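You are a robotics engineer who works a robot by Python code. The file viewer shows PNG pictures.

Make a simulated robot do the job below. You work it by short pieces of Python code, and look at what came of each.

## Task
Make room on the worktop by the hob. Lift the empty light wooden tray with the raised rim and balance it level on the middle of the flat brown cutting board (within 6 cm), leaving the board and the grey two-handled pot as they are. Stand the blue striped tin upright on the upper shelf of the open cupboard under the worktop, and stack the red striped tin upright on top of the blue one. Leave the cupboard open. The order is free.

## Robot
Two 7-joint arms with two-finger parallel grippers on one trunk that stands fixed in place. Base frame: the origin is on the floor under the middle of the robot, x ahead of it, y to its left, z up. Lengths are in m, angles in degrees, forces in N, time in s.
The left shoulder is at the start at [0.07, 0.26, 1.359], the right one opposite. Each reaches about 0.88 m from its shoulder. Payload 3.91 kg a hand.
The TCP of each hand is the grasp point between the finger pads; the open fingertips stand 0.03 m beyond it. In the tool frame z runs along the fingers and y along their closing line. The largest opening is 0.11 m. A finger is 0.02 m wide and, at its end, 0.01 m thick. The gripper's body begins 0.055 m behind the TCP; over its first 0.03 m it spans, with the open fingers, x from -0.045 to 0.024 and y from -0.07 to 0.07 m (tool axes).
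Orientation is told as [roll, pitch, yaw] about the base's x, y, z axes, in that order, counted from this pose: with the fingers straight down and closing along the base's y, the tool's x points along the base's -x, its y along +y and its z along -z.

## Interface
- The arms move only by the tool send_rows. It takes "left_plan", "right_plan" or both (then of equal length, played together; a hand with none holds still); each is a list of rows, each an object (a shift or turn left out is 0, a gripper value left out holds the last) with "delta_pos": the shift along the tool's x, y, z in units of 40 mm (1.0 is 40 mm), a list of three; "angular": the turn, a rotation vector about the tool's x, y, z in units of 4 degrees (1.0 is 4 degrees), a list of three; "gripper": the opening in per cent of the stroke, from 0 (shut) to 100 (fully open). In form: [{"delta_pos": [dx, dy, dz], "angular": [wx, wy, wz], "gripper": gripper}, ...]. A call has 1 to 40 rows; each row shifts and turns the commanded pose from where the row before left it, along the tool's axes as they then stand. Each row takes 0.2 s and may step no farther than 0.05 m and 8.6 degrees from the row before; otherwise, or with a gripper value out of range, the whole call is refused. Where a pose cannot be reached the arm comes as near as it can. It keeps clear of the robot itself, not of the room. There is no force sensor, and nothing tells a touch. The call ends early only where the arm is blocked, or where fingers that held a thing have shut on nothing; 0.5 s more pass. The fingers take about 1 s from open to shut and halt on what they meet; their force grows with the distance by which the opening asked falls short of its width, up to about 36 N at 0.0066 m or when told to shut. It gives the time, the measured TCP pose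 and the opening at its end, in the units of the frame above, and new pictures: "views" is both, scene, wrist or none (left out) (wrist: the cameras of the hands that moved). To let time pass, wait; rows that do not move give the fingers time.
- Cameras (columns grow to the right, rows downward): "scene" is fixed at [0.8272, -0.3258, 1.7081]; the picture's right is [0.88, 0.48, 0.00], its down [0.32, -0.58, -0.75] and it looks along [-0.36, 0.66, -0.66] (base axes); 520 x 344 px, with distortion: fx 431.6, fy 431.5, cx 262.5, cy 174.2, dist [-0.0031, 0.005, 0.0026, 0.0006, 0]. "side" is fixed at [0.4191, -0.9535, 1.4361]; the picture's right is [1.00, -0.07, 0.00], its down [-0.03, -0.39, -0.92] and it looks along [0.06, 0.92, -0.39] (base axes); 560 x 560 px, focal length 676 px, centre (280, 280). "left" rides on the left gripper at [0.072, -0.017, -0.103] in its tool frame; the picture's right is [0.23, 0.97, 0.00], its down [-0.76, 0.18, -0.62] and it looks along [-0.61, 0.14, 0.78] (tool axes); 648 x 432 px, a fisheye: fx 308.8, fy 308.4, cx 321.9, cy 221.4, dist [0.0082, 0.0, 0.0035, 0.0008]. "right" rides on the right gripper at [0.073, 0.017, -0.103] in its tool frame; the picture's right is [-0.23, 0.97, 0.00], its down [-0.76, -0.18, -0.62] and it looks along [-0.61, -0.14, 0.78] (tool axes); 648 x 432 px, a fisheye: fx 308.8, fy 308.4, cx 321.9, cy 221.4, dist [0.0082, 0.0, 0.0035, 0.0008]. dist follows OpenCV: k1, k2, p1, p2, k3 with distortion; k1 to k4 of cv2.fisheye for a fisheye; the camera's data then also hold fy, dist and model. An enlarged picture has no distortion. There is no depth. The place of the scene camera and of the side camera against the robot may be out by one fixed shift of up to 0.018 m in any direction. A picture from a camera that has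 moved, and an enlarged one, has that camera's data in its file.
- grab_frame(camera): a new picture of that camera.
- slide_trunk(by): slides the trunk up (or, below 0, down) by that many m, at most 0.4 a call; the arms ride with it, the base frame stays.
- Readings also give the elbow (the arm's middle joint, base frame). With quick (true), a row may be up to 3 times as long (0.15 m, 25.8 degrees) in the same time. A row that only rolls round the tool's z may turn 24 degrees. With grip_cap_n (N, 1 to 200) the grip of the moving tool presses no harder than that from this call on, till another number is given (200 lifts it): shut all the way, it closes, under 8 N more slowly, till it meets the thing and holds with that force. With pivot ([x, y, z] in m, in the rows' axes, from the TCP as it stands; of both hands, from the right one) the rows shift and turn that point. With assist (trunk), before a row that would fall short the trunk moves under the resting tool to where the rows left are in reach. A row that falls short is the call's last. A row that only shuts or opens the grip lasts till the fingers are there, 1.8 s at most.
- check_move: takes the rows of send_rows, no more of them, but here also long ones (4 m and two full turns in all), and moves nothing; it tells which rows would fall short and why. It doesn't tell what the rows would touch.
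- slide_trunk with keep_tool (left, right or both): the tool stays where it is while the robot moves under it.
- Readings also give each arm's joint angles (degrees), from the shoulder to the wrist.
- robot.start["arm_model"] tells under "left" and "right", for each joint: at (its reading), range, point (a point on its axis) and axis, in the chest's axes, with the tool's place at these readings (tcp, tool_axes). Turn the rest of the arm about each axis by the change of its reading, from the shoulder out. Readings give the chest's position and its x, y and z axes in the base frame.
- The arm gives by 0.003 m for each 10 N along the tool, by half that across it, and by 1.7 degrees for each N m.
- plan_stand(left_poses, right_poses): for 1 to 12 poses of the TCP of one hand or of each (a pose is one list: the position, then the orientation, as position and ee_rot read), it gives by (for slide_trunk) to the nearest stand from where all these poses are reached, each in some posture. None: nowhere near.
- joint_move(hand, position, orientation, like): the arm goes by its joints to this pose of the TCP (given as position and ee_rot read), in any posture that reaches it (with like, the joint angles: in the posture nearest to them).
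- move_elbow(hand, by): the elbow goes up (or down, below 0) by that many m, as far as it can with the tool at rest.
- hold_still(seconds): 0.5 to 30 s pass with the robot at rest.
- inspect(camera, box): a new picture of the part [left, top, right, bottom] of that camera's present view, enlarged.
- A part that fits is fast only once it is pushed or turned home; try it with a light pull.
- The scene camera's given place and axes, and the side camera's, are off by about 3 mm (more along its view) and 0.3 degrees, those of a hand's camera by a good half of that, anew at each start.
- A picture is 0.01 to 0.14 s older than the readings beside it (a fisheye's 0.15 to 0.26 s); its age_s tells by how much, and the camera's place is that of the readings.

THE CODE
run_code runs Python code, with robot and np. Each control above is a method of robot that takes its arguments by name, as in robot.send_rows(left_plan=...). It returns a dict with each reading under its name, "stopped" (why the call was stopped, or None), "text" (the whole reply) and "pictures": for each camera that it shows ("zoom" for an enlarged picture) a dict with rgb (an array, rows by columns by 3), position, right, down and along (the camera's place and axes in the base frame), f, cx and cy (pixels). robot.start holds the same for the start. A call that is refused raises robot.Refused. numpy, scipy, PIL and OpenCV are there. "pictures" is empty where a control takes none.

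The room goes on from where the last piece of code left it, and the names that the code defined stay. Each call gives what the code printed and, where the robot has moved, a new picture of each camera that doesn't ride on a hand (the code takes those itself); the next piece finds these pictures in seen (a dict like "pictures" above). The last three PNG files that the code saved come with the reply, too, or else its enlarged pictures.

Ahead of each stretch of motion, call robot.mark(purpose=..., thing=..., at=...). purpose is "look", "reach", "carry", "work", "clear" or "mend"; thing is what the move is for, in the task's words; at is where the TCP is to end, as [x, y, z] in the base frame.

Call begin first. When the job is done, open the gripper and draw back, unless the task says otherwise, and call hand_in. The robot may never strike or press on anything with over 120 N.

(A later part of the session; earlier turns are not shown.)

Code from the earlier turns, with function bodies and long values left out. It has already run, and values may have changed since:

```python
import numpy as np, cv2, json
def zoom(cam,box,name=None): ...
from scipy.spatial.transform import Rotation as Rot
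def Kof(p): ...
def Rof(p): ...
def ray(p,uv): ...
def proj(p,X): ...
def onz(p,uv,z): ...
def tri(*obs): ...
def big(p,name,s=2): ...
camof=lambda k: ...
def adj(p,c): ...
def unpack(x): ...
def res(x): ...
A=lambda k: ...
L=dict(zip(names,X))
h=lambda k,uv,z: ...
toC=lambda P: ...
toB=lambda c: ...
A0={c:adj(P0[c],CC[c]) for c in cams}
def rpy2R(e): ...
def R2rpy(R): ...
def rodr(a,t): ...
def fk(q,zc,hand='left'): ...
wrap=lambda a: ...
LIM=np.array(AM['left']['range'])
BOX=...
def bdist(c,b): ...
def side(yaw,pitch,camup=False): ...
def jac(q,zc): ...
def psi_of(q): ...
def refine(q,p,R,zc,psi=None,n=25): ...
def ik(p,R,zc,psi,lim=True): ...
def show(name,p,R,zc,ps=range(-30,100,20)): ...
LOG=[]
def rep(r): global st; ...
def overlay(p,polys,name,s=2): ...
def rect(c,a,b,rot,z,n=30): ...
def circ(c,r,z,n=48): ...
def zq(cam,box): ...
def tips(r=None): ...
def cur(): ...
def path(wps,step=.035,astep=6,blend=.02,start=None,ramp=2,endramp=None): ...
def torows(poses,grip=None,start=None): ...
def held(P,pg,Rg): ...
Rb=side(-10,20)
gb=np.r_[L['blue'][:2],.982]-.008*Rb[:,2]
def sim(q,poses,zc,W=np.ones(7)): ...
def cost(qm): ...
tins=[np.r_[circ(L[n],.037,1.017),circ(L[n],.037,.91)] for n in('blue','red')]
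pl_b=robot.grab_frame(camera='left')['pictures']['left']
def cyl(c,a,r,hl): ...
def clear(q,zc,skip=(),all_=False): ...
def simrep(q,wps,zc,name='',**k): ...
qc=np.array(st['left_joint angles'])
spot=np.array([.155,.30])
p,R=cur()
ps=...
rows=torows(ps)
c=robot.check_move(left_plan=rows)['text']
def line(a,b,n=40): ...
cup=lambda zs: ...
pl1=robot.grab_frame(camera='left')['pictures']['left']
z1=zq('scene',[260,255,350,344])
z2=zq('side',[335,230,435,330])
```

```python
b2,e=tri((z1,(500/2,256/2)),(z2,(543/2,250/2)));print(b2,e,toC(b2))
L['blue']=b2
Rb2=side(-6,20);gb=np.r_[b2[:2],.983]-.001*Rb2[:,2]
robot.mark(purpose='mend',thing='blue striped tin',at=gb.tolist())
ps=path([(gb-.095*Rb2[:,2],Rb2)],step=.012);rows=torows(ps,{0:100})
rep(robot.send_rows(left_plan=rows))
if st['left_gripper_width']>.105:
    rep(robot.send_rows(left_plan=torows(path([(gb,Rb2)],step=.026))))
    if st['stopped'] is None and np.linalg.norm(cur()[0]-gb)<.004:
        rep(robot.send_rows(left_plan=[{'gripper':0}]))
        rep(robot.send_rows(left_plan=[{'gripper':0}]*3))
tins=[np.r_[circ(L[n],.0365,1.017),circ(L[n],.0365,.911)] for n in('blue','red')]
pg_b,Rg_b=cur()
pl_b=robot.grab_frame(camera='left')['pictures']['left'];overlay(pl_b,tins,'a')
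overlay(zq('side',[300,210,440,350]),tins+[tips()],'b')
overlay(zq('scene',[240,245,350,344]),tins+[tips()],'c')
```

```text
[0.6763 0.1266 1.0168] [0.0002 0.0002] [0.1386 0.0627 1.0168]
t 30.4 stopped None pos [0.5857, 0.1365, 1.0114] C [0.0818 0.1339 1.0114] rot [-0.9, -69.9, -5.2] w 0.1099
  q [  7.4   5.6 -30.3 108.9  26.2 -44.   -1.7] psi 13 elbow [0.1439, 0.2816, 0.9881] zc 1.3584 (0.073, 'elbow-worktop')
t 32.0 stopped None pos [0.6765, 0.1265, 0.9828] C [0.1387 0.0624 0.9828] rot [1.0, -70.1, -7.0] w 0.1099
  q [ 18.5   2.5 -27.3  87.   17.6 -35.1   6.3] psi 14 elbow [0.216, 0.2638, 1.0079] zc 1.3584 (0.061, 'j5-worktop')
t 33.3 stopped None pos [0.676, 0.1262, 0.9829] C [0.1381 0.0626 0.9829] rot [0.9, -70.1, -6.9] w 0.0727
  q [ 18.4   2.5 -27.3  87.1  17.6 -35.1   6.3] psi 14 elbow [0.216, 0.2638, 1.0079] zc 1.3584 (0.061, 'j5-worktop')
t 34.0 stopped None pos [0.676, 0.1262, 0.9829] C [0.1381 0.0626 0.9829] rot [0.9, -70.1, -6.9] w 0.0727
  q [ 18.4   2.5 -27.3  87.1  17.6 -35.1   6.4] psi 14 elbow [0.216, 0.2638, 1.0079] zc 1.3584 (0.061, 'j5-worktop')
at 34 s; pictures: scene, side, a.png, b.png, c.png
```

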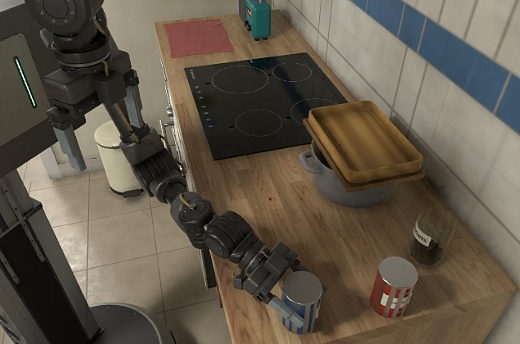

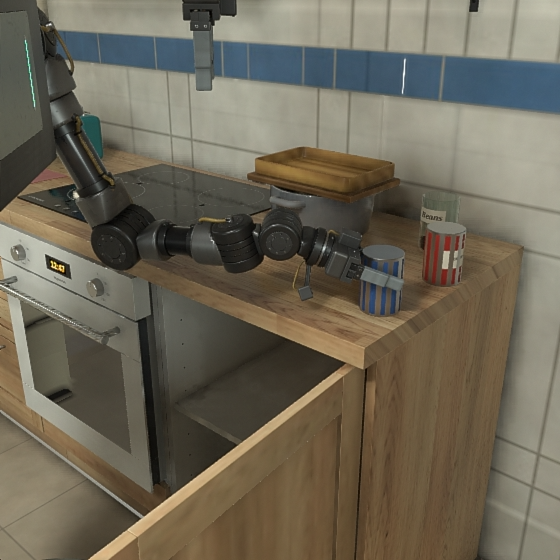

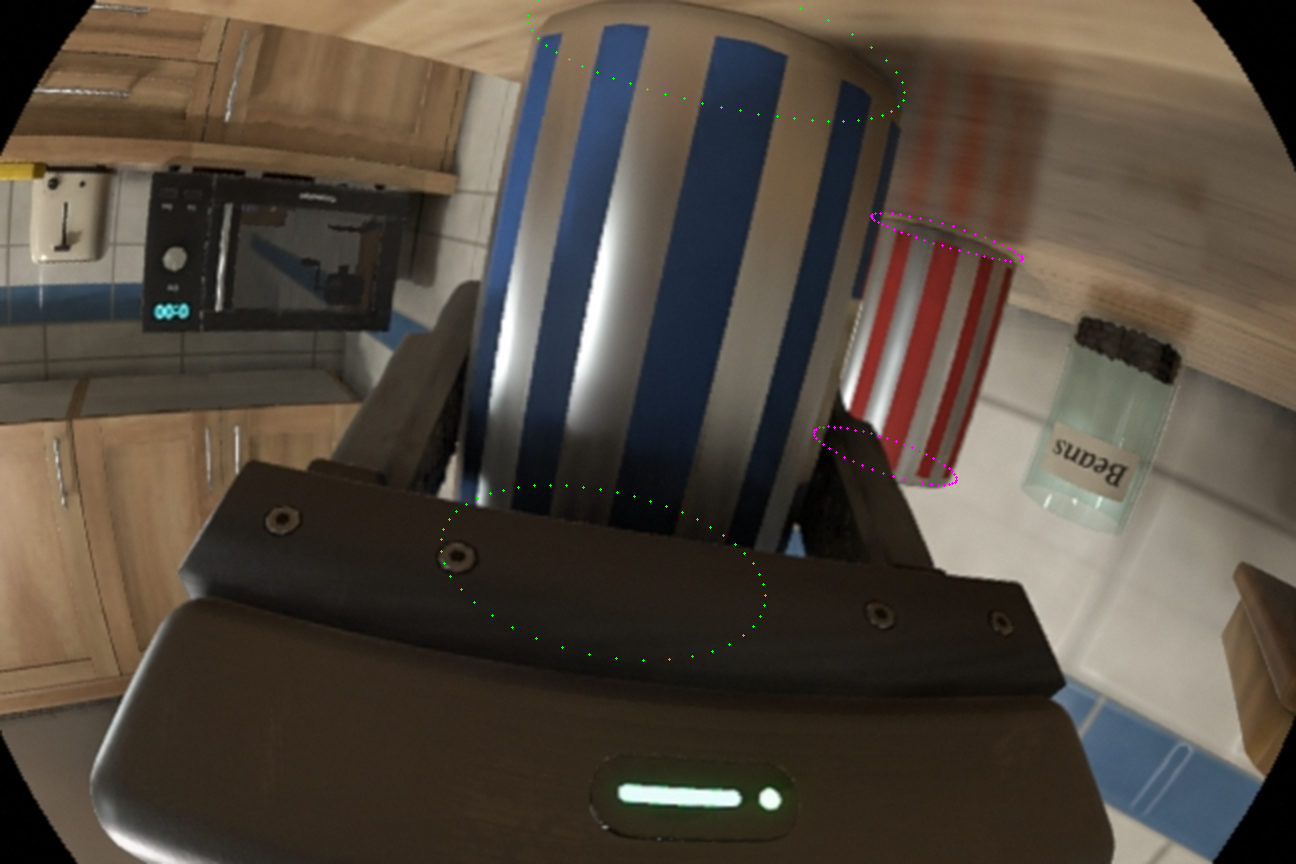

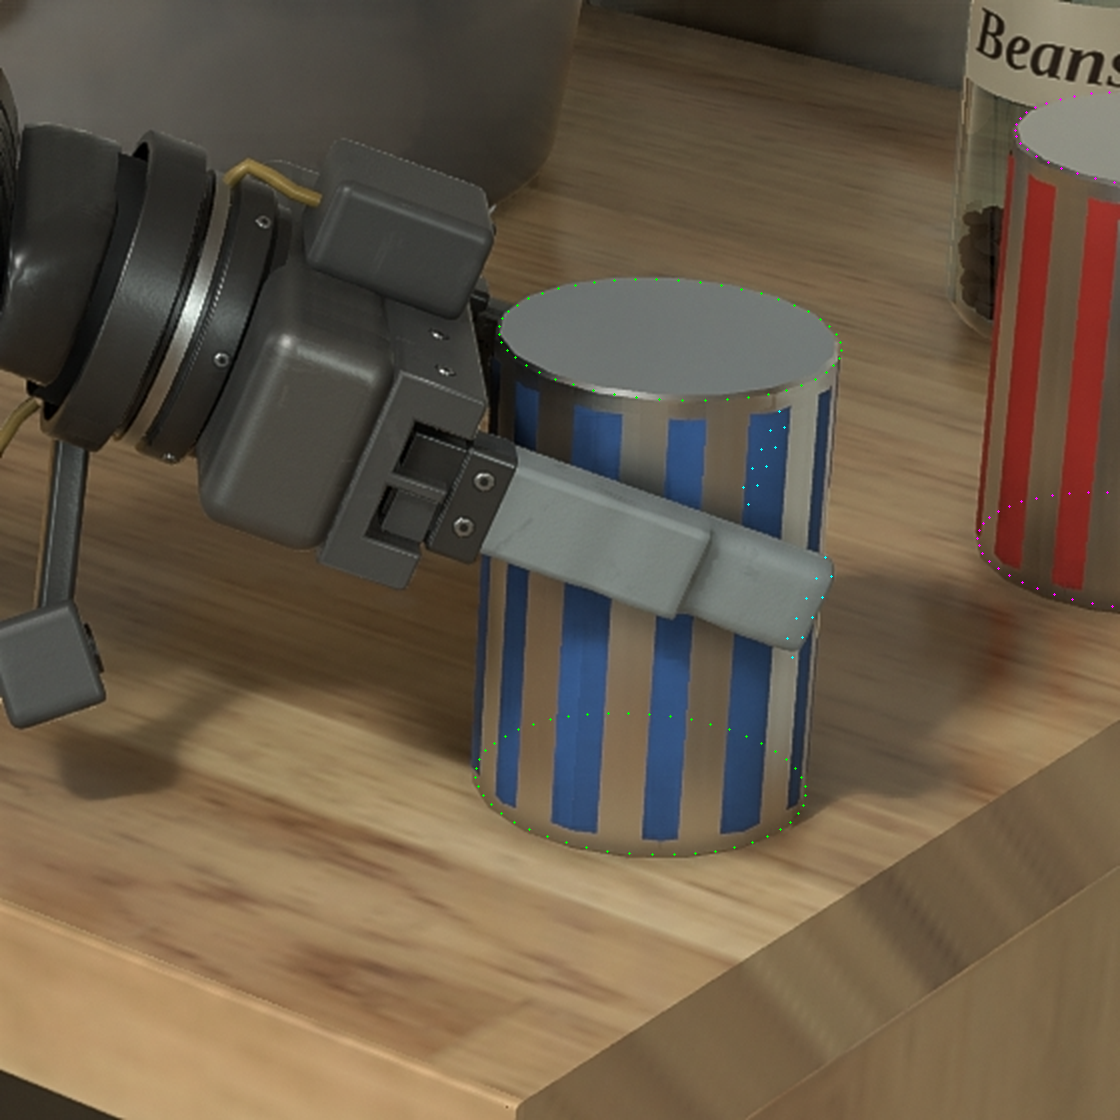

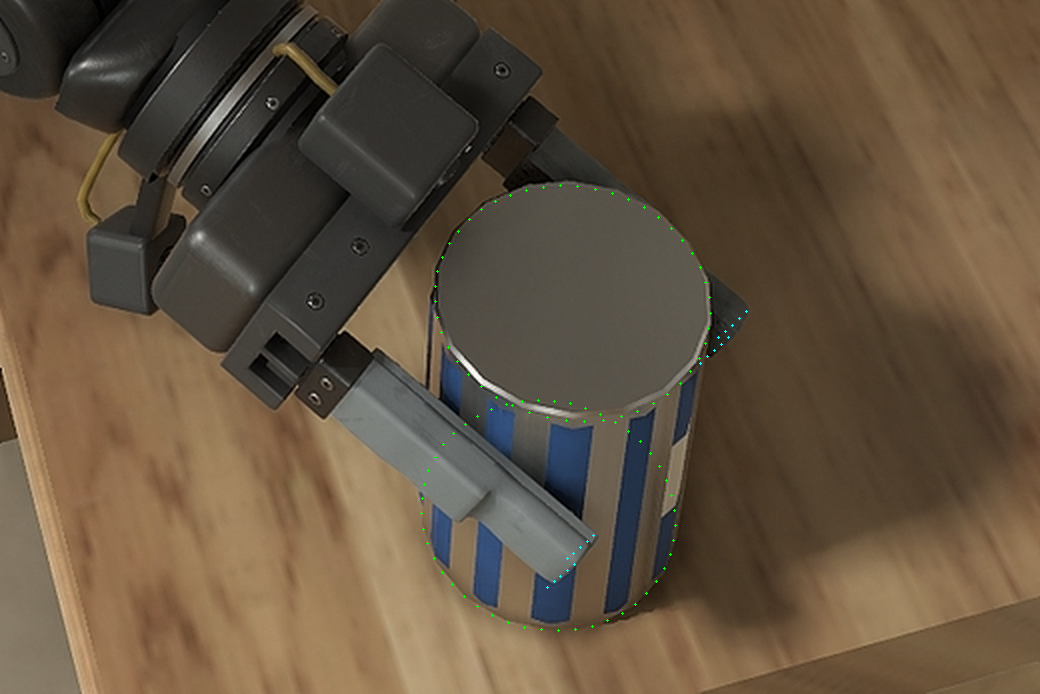

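```python
robot.mark(purpose='carry',thing='blue striped tin',at=toB([*spot,.589]).tolist())
p,R=cur()
rows=torows(path([(p+[0,0,.02],R)],step=.008))
for r_ in rows:r_['gripper']=0
rep(robot.send_rows(left_plan=rows))
H=held(tins[0],pg_b,Rg_b)
overlay(robot.grab_frame(camera='left')['pictures']['left'],[H],'a')
overlay(zq('side',[300,210,440,350]),[H,tips()],'b')
```

```text
t 35.5 stopped None pos [0.676, 0.128, 1.0051] C [0.1394 0.0639 1.0051] rot [0.9, -70.0, -6.9] w 0.0727
  q [ 19.2   3.2 -28.   90.5  18.4 -39.    6.1] psi 15 elbow [0.2178, 0.2664, 1.0111] zc 1.3589 (0.069, 'elbow-worktop')
at 36 s; pictures: scene, side, a.png, b.png
```

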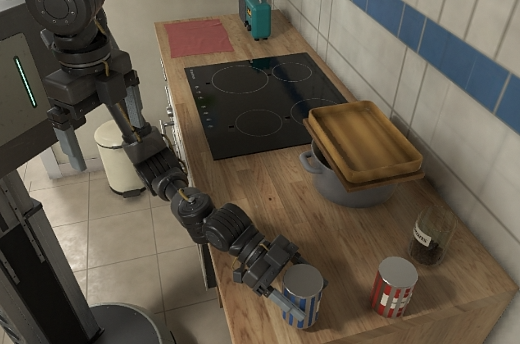

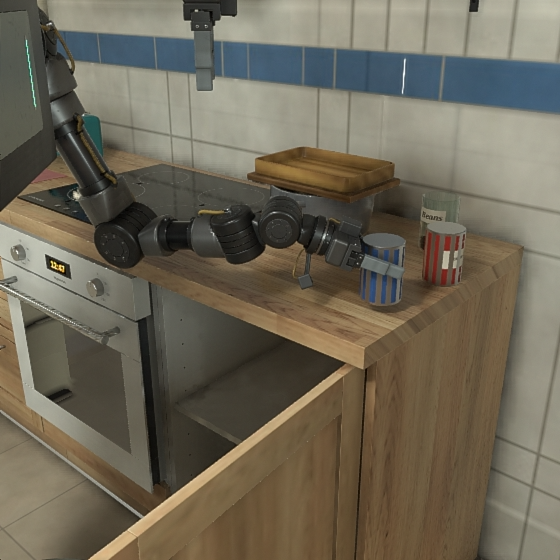

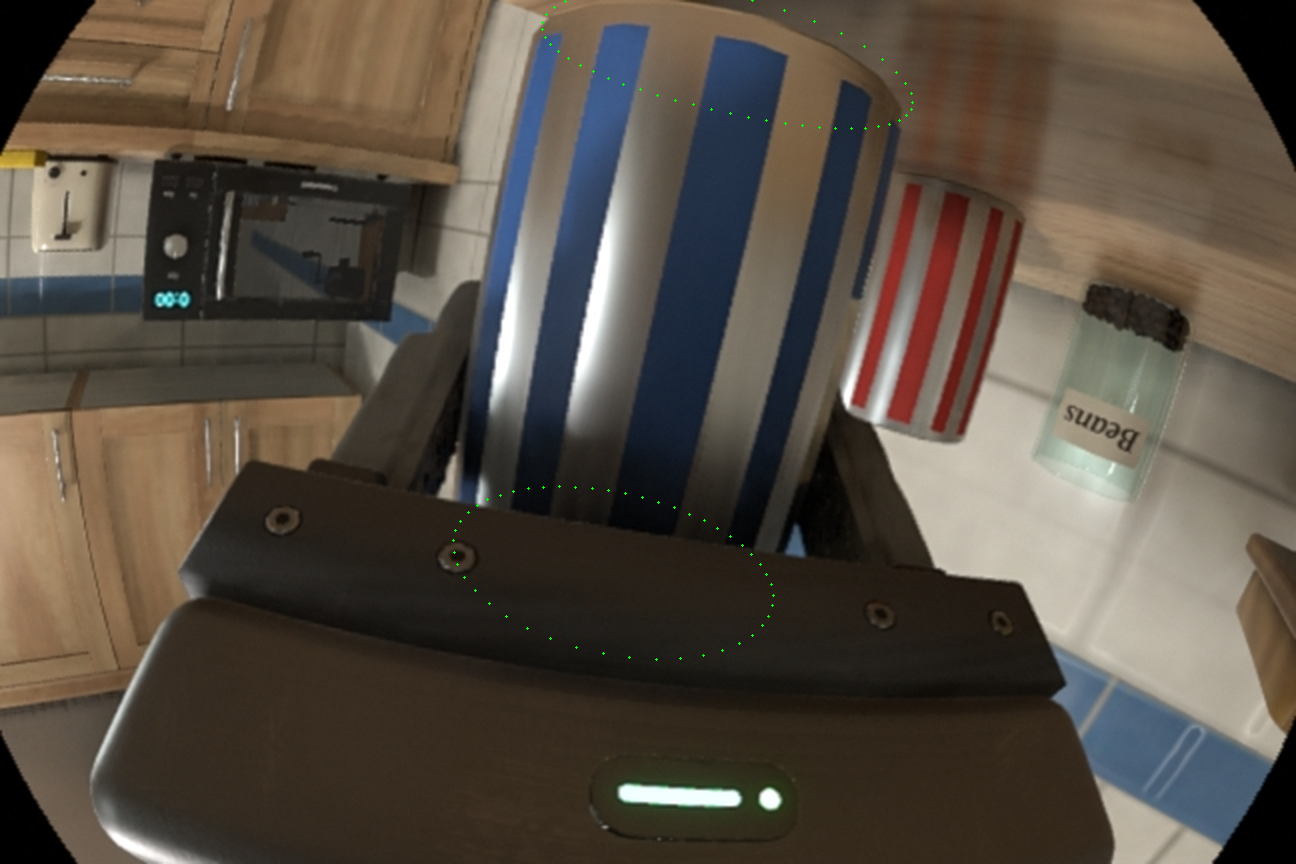

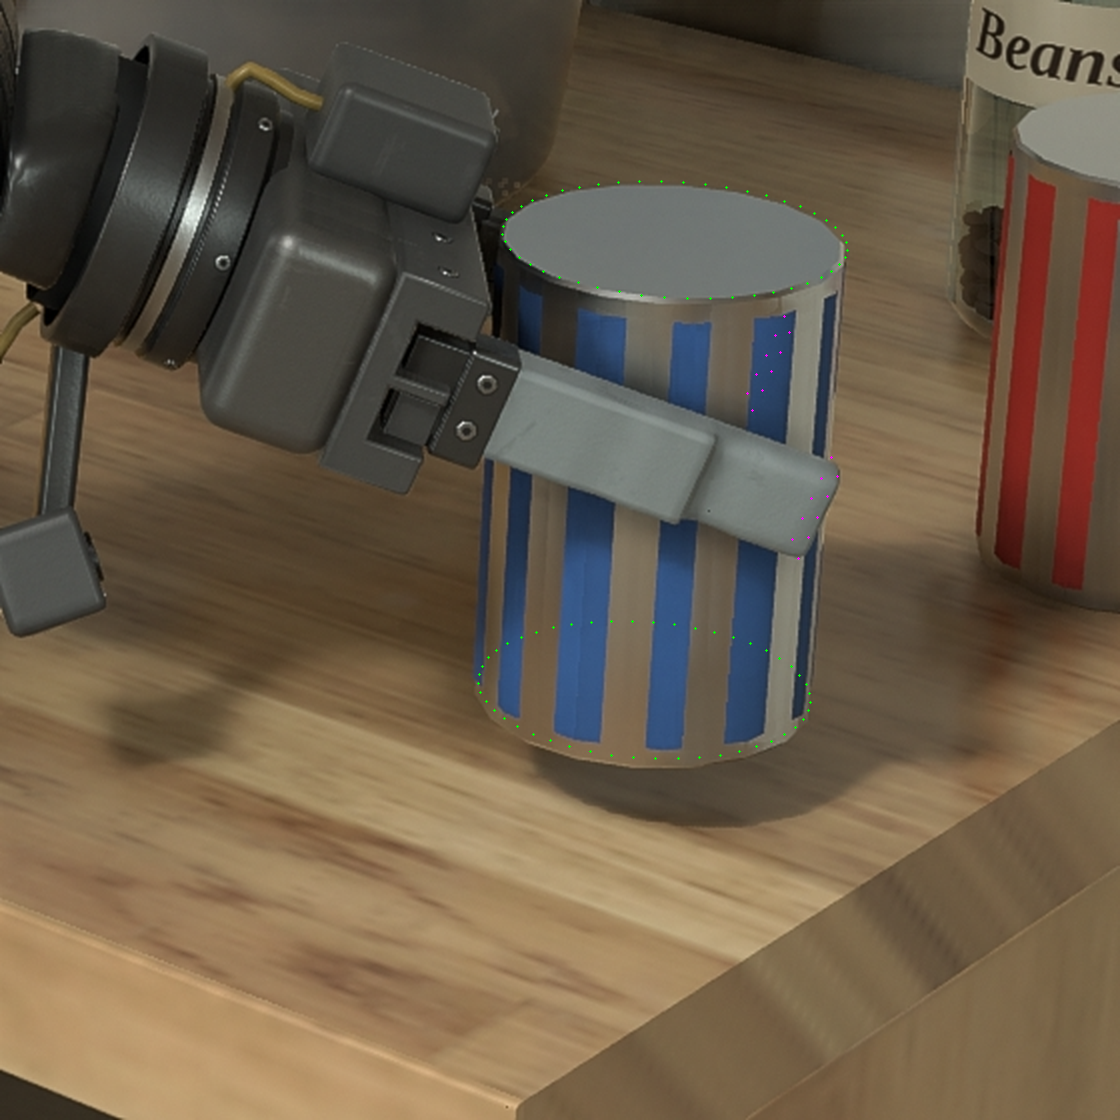

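```python
def shut(rows):
    for r_ in rows:r_['gripper']=0
    return rows
def slip(ref,box=(290,4,420,70)):
    im=robot.grab_frame(camera='left')['pictures']['left']['rgb'].astype(np.float32);r0=ref['rgb'].astype(np.float32)
    f=lambda a:(a[...,2]-a[...,0])/(a.sum(2)+30)
    x0,y0,x1,y1=box;T=f(r0)[y0+4:y1,x0:x1];M=cv2.matchTemplate(f(im)[0:y1+20,x0-20:x1+20],T,cv2.TM_CCOEFF_NORMED)
    _,mx,_,loc=cv2.minMaxLoc(M);return loc[0]-20,loc[1]-y0-4,round(mx,2)
def go(wps,grip=0,**k):
    rows=torows(path(wps,**k))
    if grip is not None:
        for r_ in rows:r_['gripper']=grip
    c=robot.check_move(left_plan=rows)['text'];print(len(rows),c)
    assert c.startswith('every')
    rep(robot.send_rows(left_plan=rows));assert st['stopped'] is None
go([(toB([.035,.155,1.012]),side(-2,20))],step=.026,ramp=3)
s=slip(pl_b);print(s)
if abs(s[0])<=1 and abs(s[1])<=1 and s[2]>.8:
    go([(toB([-.09,.26,1.015]),side(3,20)),(toB([-.09,.265,.875]),side(5,20))],step=.028,blend=.018,ramp=3)
    print(slip(pl_b))
pl1=robot.grab_frame(camera='left')['pictures']['left'];overlay(pl1,cup(.5165),'a')
print([clear(np.array(st['left_joint angles']),z) for z in(1.35,1.3,1.25,1.2,1.15,1.12)])
```

```text
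9 every row is in reach
t 37.8 stopped None pos [0.5374, 0.1175, 1.0124] C [0.0343 0.1548 1.0124] rot [-0.4, -69.9, -1.6] w 0.0727
  q [  1.9   0.5 -35.9 114.   42.7 -40.9 -16.5] psi 2 elbow [0.1045, 0.2464, 0.979] zc 1.3589 (0.12, 'elbow-worktop')
(0, 0, 0.98)
14 every row is in reach
t 41.2 stopped None pos [0.3721, 0.1068, 0.8729] C [-0.0898  0.2646  0.8729] rot [0.0, -70.3, 4.7] w 0.0727
  q [-20.7   1.5 -44.8 102.9  50.   -7.6  -6.6] psi -34 elbow [-0.043, 0.2475, 0.9971] zc 1.3585 (0.166, 'j6-worktop')
(0, 0, 0.98)
[(0.078, 'body-worktop'), (0.078, 'body-worktop'), (0.086, 'body-worktop'), (0.117, 'body-worktop'), (0.158, 'body-worktop'), (0.157, 'elbow-handle')]
at 41 s; pictures: scene, side, a.png
```

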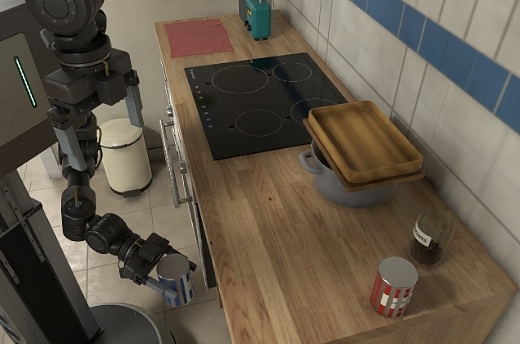

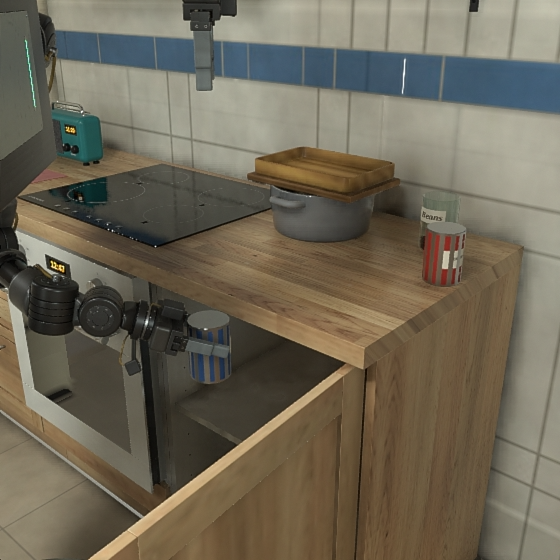

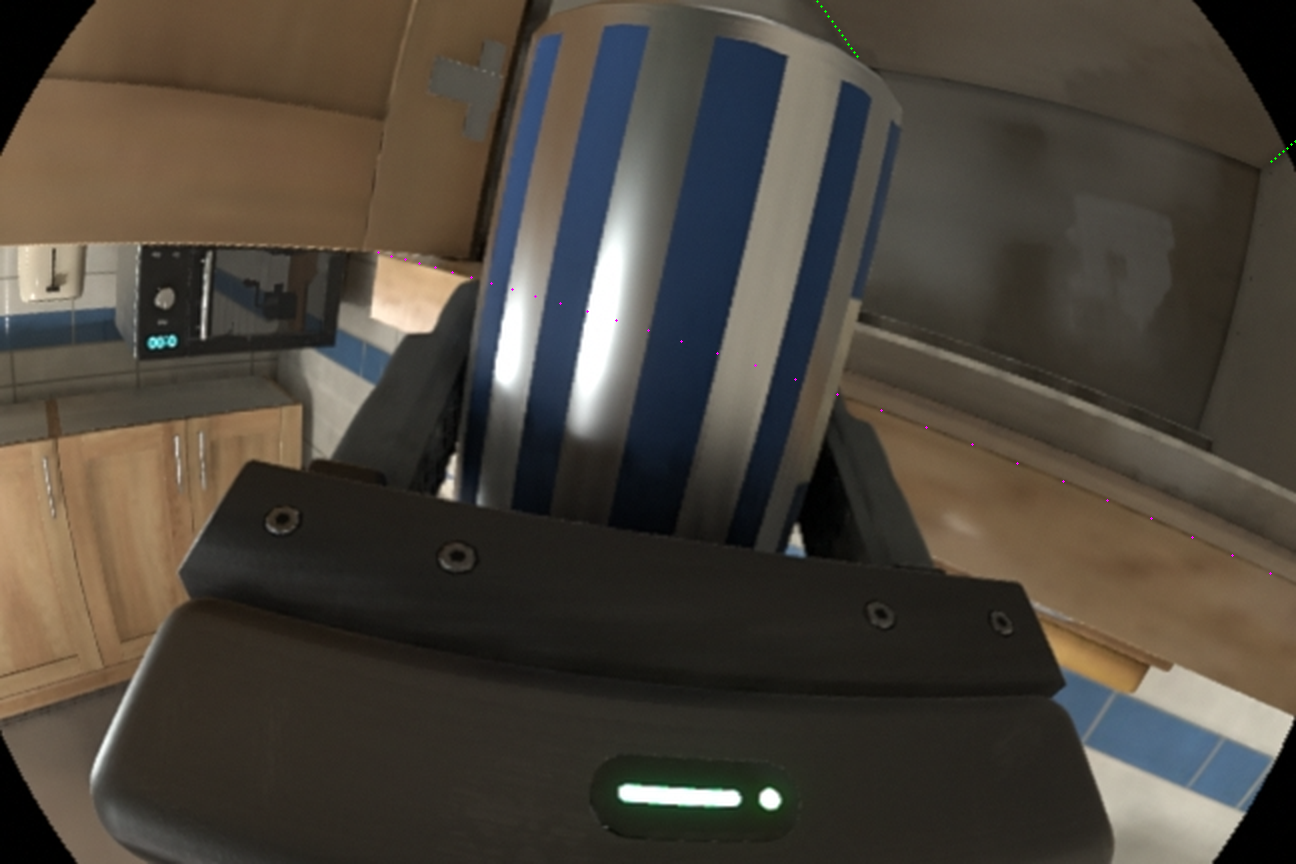

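```python
rep(robot.slide_trunk(by=-0.22));print(slip(pl_b),st['right_position'],st['right_elbow'])
pl2=robot.grab_frame(camera='left')['pictures']['left'];overlay(pl2,cup(.5165),'a')
pr2=robot.grab_frame(camera='right')['pictures']['right'];overlay(pr2,cup(.5165),'b')
```

```text
t 44.5 stopped None pos [0.3716, 0.1066, 0.6532] C [-0.0903  0.2648  0.6532] rot [0.1, -70.3, 4.7] w 0.0727
  q [-20.4   1.8 -45.3 103.1  50.6  -7.8  -6.6] psi -33 elbow [-0.0409, 0.2503, 0.7735] zc 1.1376 (0.16, 'elbow-handle')
(0, 1, 0.97) [0.3868, 0.0208, 1.1234] [0.259, -0.2045, 1.4636]
at 44 s; pictures: scene, side, a.png, b.png
```

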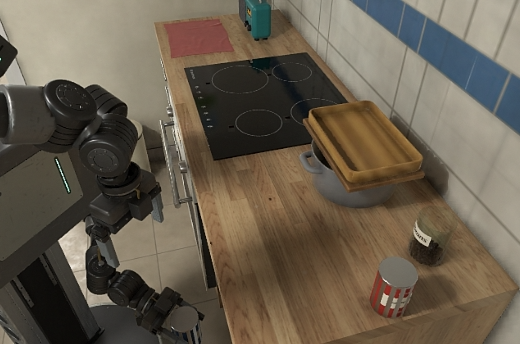

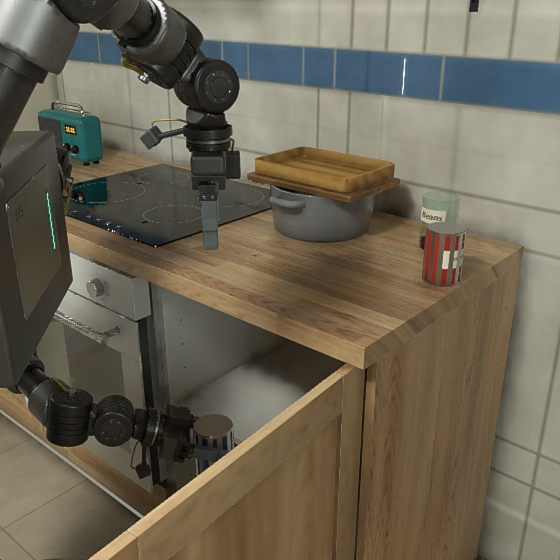

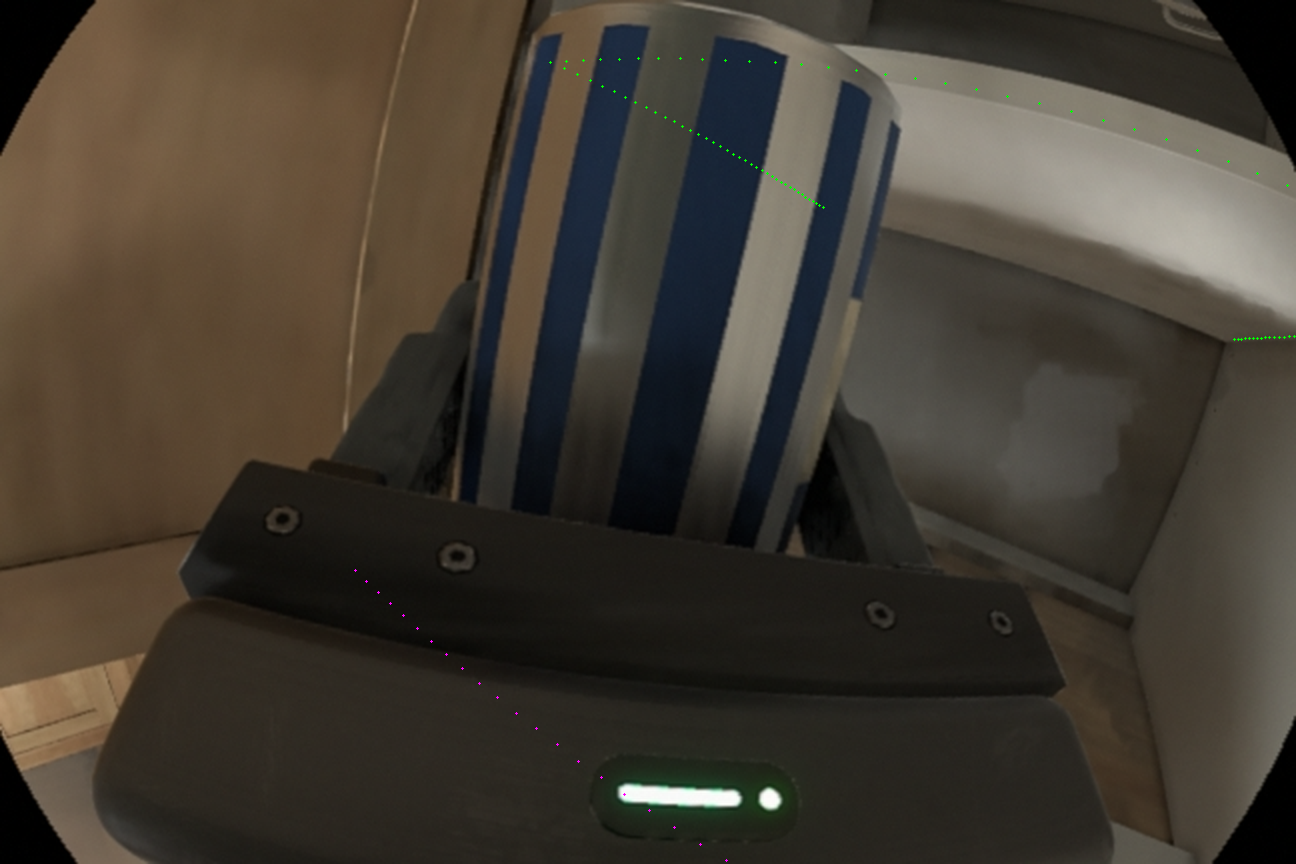

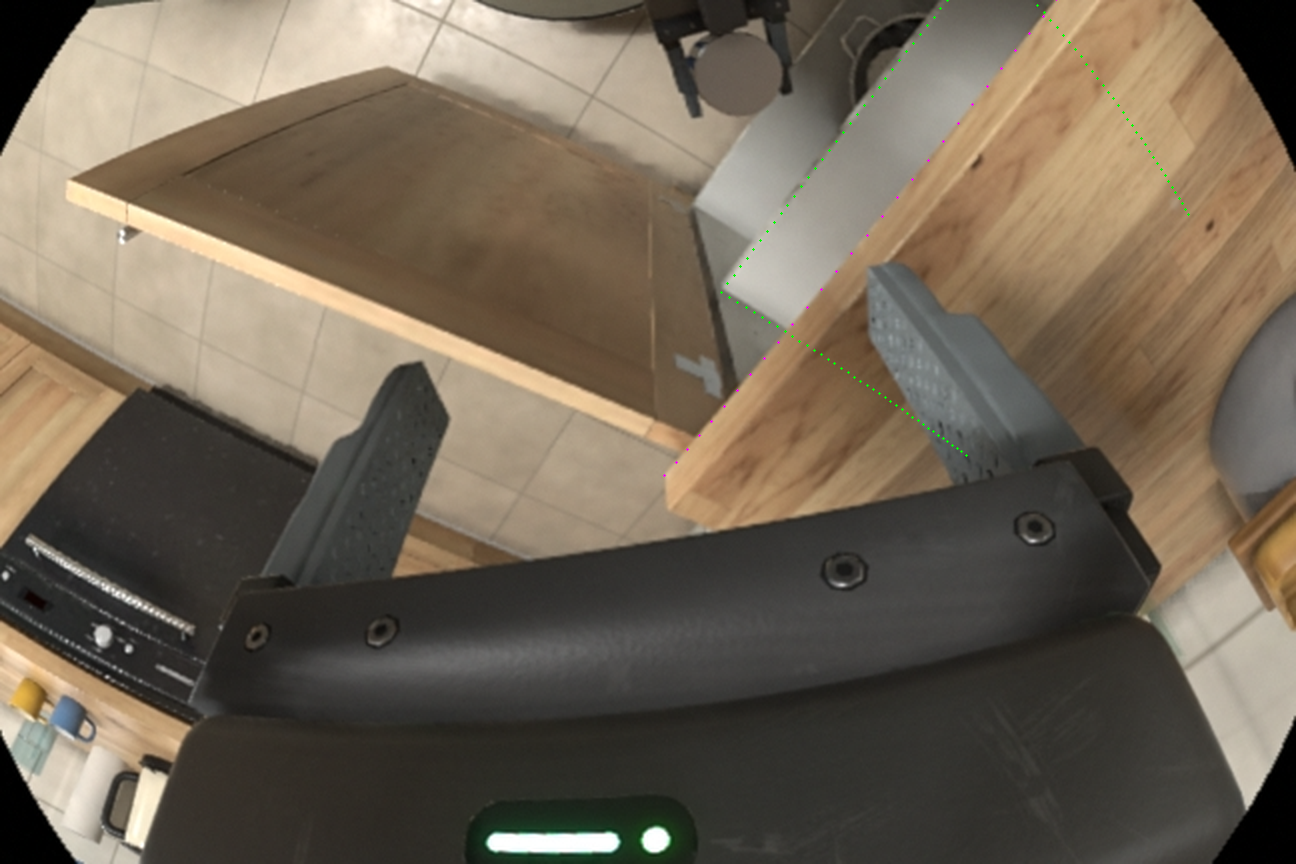

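```python
x,e=tri((pl1,(1261/2,167/2)),(pl2,(1228/2,342/2)));print('back corner',toC(x),e)
zl=zq('left',[440,10,560,90]);overlay(zl,[line([.073,.036,z],[.073,.578,z],100) for z in(.5165,.5215,.5265)],'a')
zr=zq('right',[340,60,440,170]);overlay(zr,[line([.073,.036,z],[.073,.578,z],100) for z in(.5165,.5265)],'b')
zs_=zq('side',[160,380,250,470]);overlay(zs_,[line([.073,.036,z],[.073,.578,z],100) for z in(.5165,.5215,.5265)],'c')
```

```text
back corner [0.6018 0.5751 0.5201] [0.0026 0.0026]
at 44 s; pictures: a.png, b.png, c.png
```

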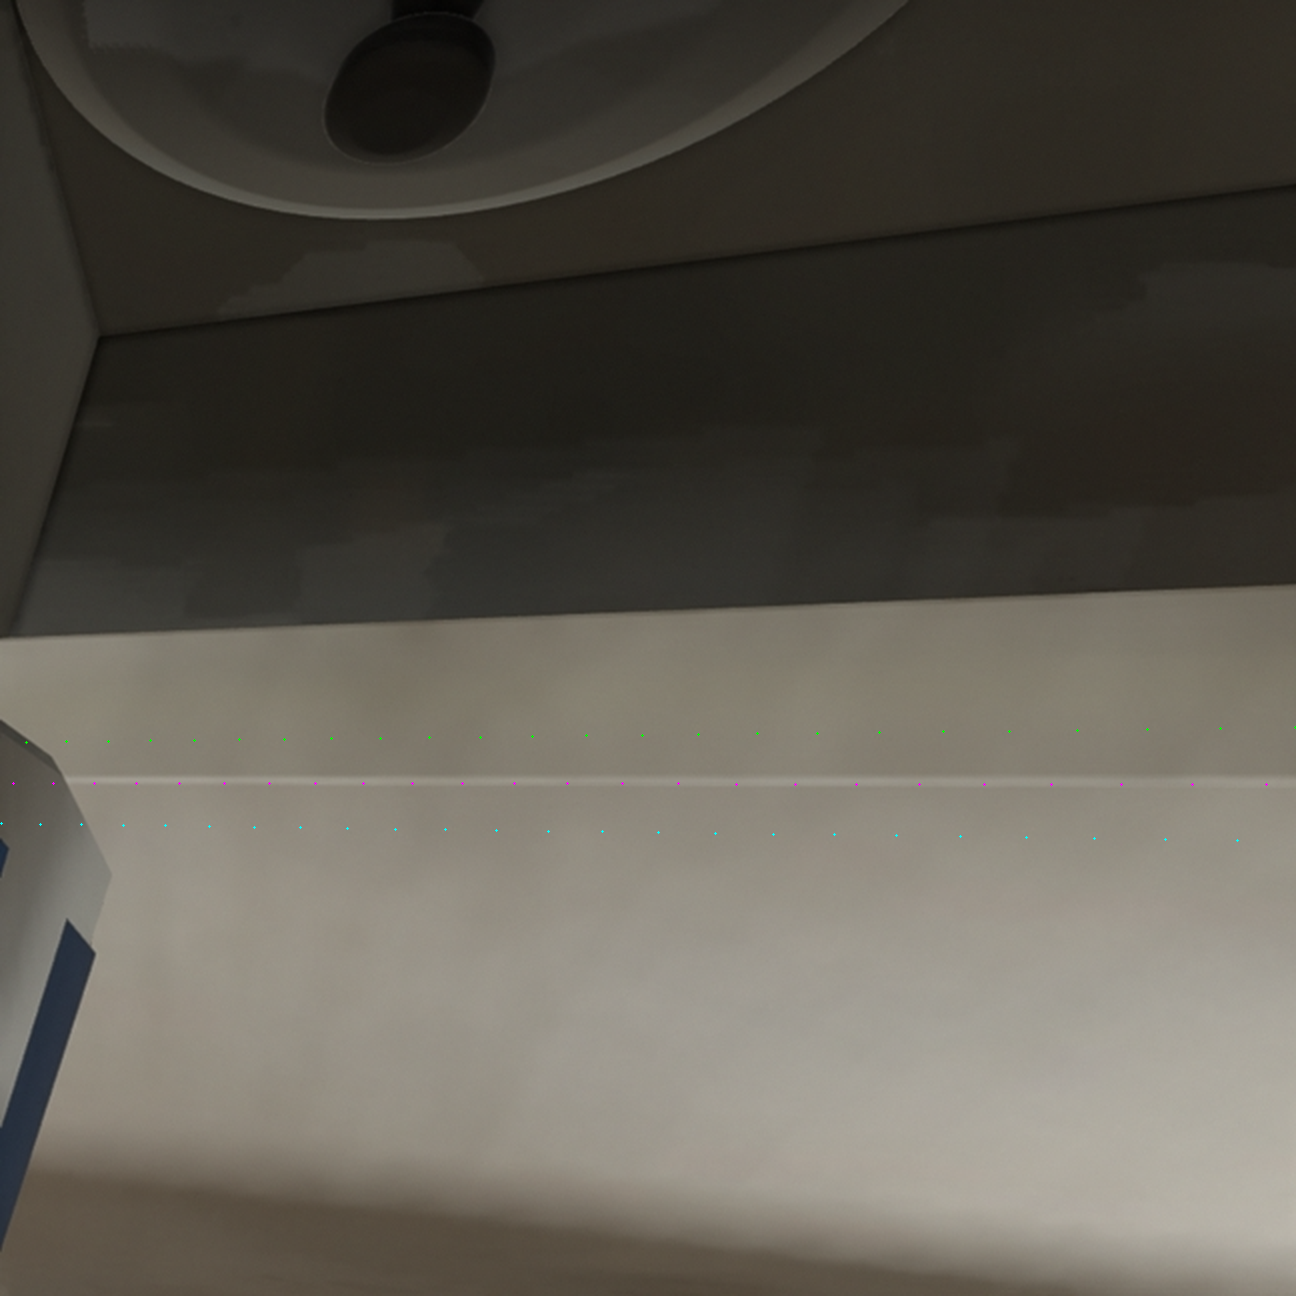

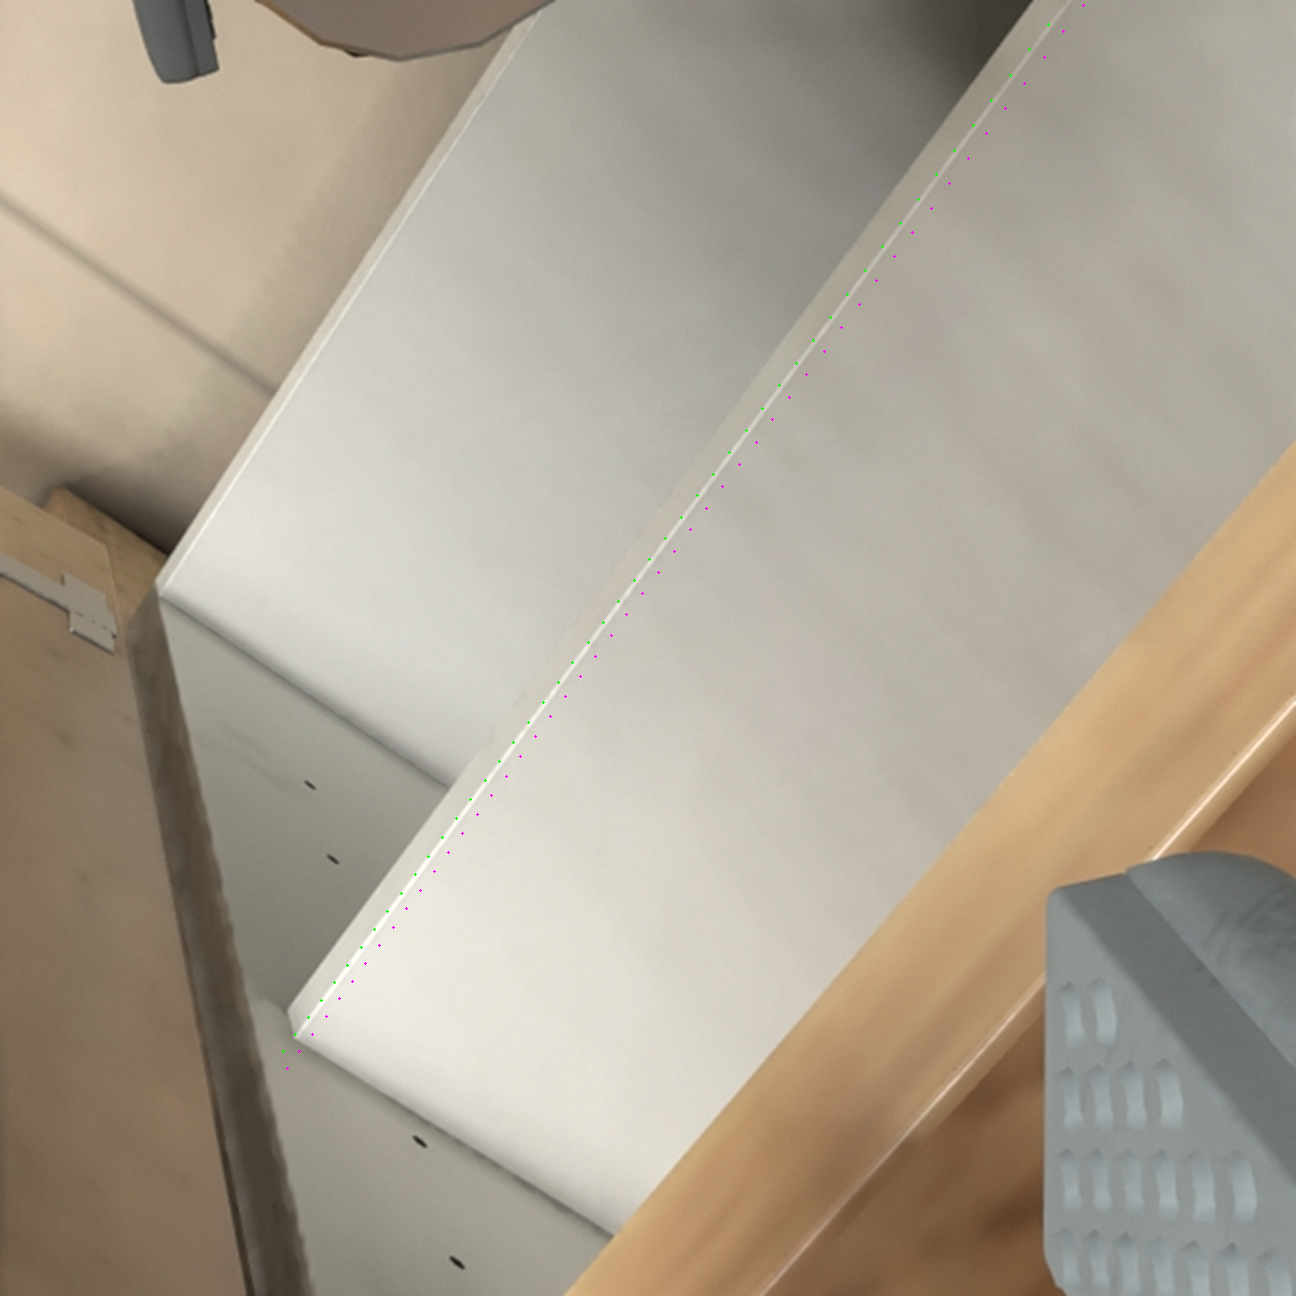

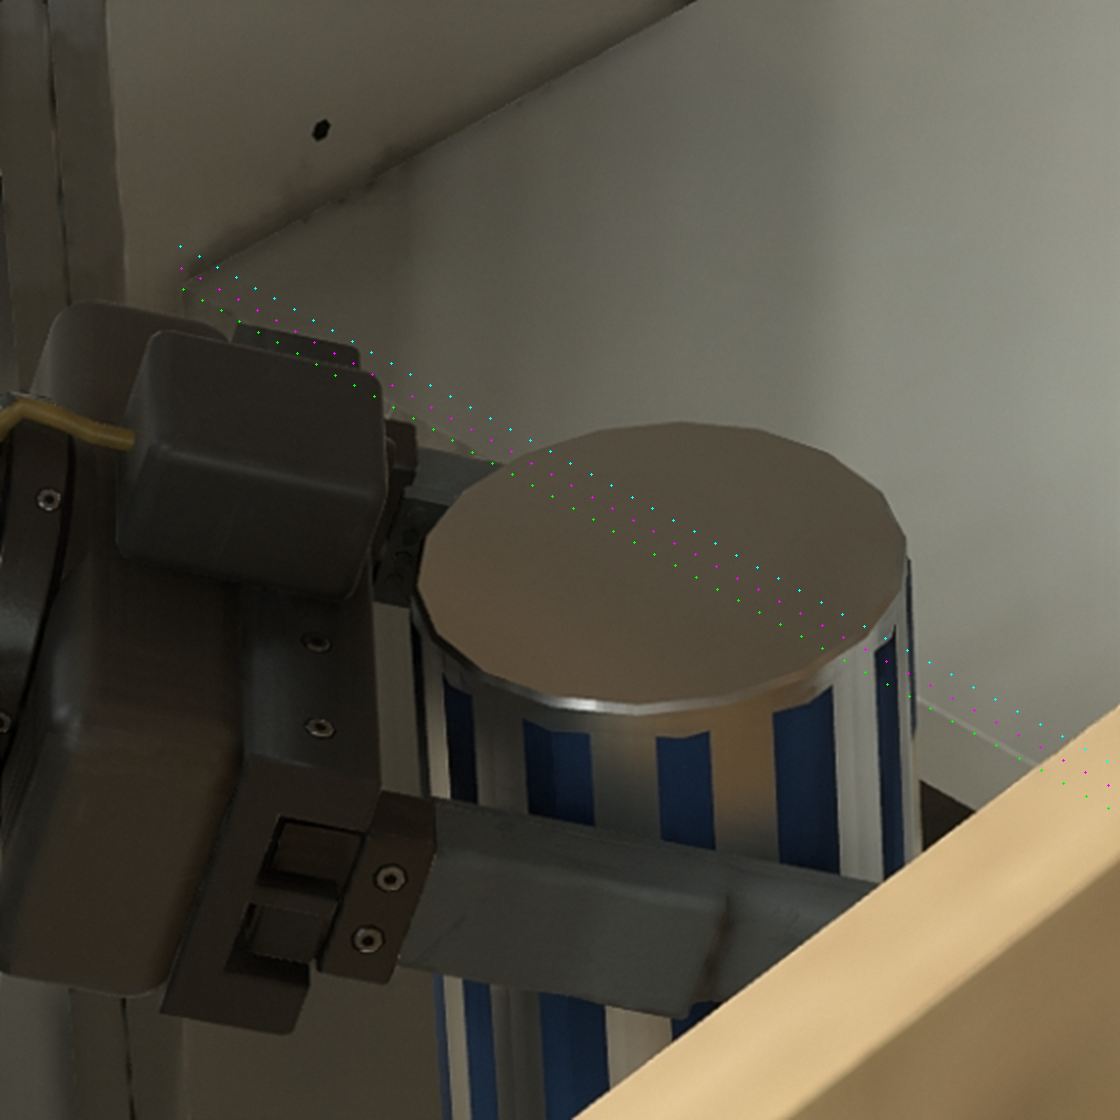

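```python
ZS=.520;BOX['shelf']=([.072,0,.50],[.62,.6,.521])
Rin=Rot.from_euler('z',36,degrees=True).as_matrix()@Rg_b;print(R2rpy(Rin))
wps=[(toB([*spot,.622]),Rin),(toB([*spot,.592]),Rin)]
simrep(np.array(st['left_joint angles']),wps,st['chest position'][2],'in')
go(wps,step=.026,blend=.012,ramp=3,endramp=5)
print(slip(pl_b))
H=held(tins[0],pg_b,Rg_b)
overlay(robot.grab_frame(camera='left')['pictures']['left'],[H],'a')
overlay(zq('side',[200,330,340,470]),[H],'b')
big(zq('left',[250,0,470,80]),'c')
```

```text
[  0.9 -70.1  29.1]
in [ -0.   2. -23.  76.  49. -12.  14.] psi 5 elbowC [-0.172  0.57   0.759] [(0.065, 'elbow-handle'), (0.073, 'upper-handle'), (0.078, 'fore-handle')] lim 25.0
15 every row is in reach
t 47.7 stopped None pos [0.5194, 0.3076, 0.5933] C [0.1565 0.3015 0.5933] rot [0.8, -70.1, 29.3] w 0.0727
  q [ -0.3   2.  -22.6  75.9  49.  -11.6  13.1] psi 4 elbow [0.0942, 0.2607, 0.7594] zc 1.1381 (0.069, 'elbow-handle')
(0, 0, 0.97)
at 48 s; pictures: scene, side, a.png, b.png, c.png
```

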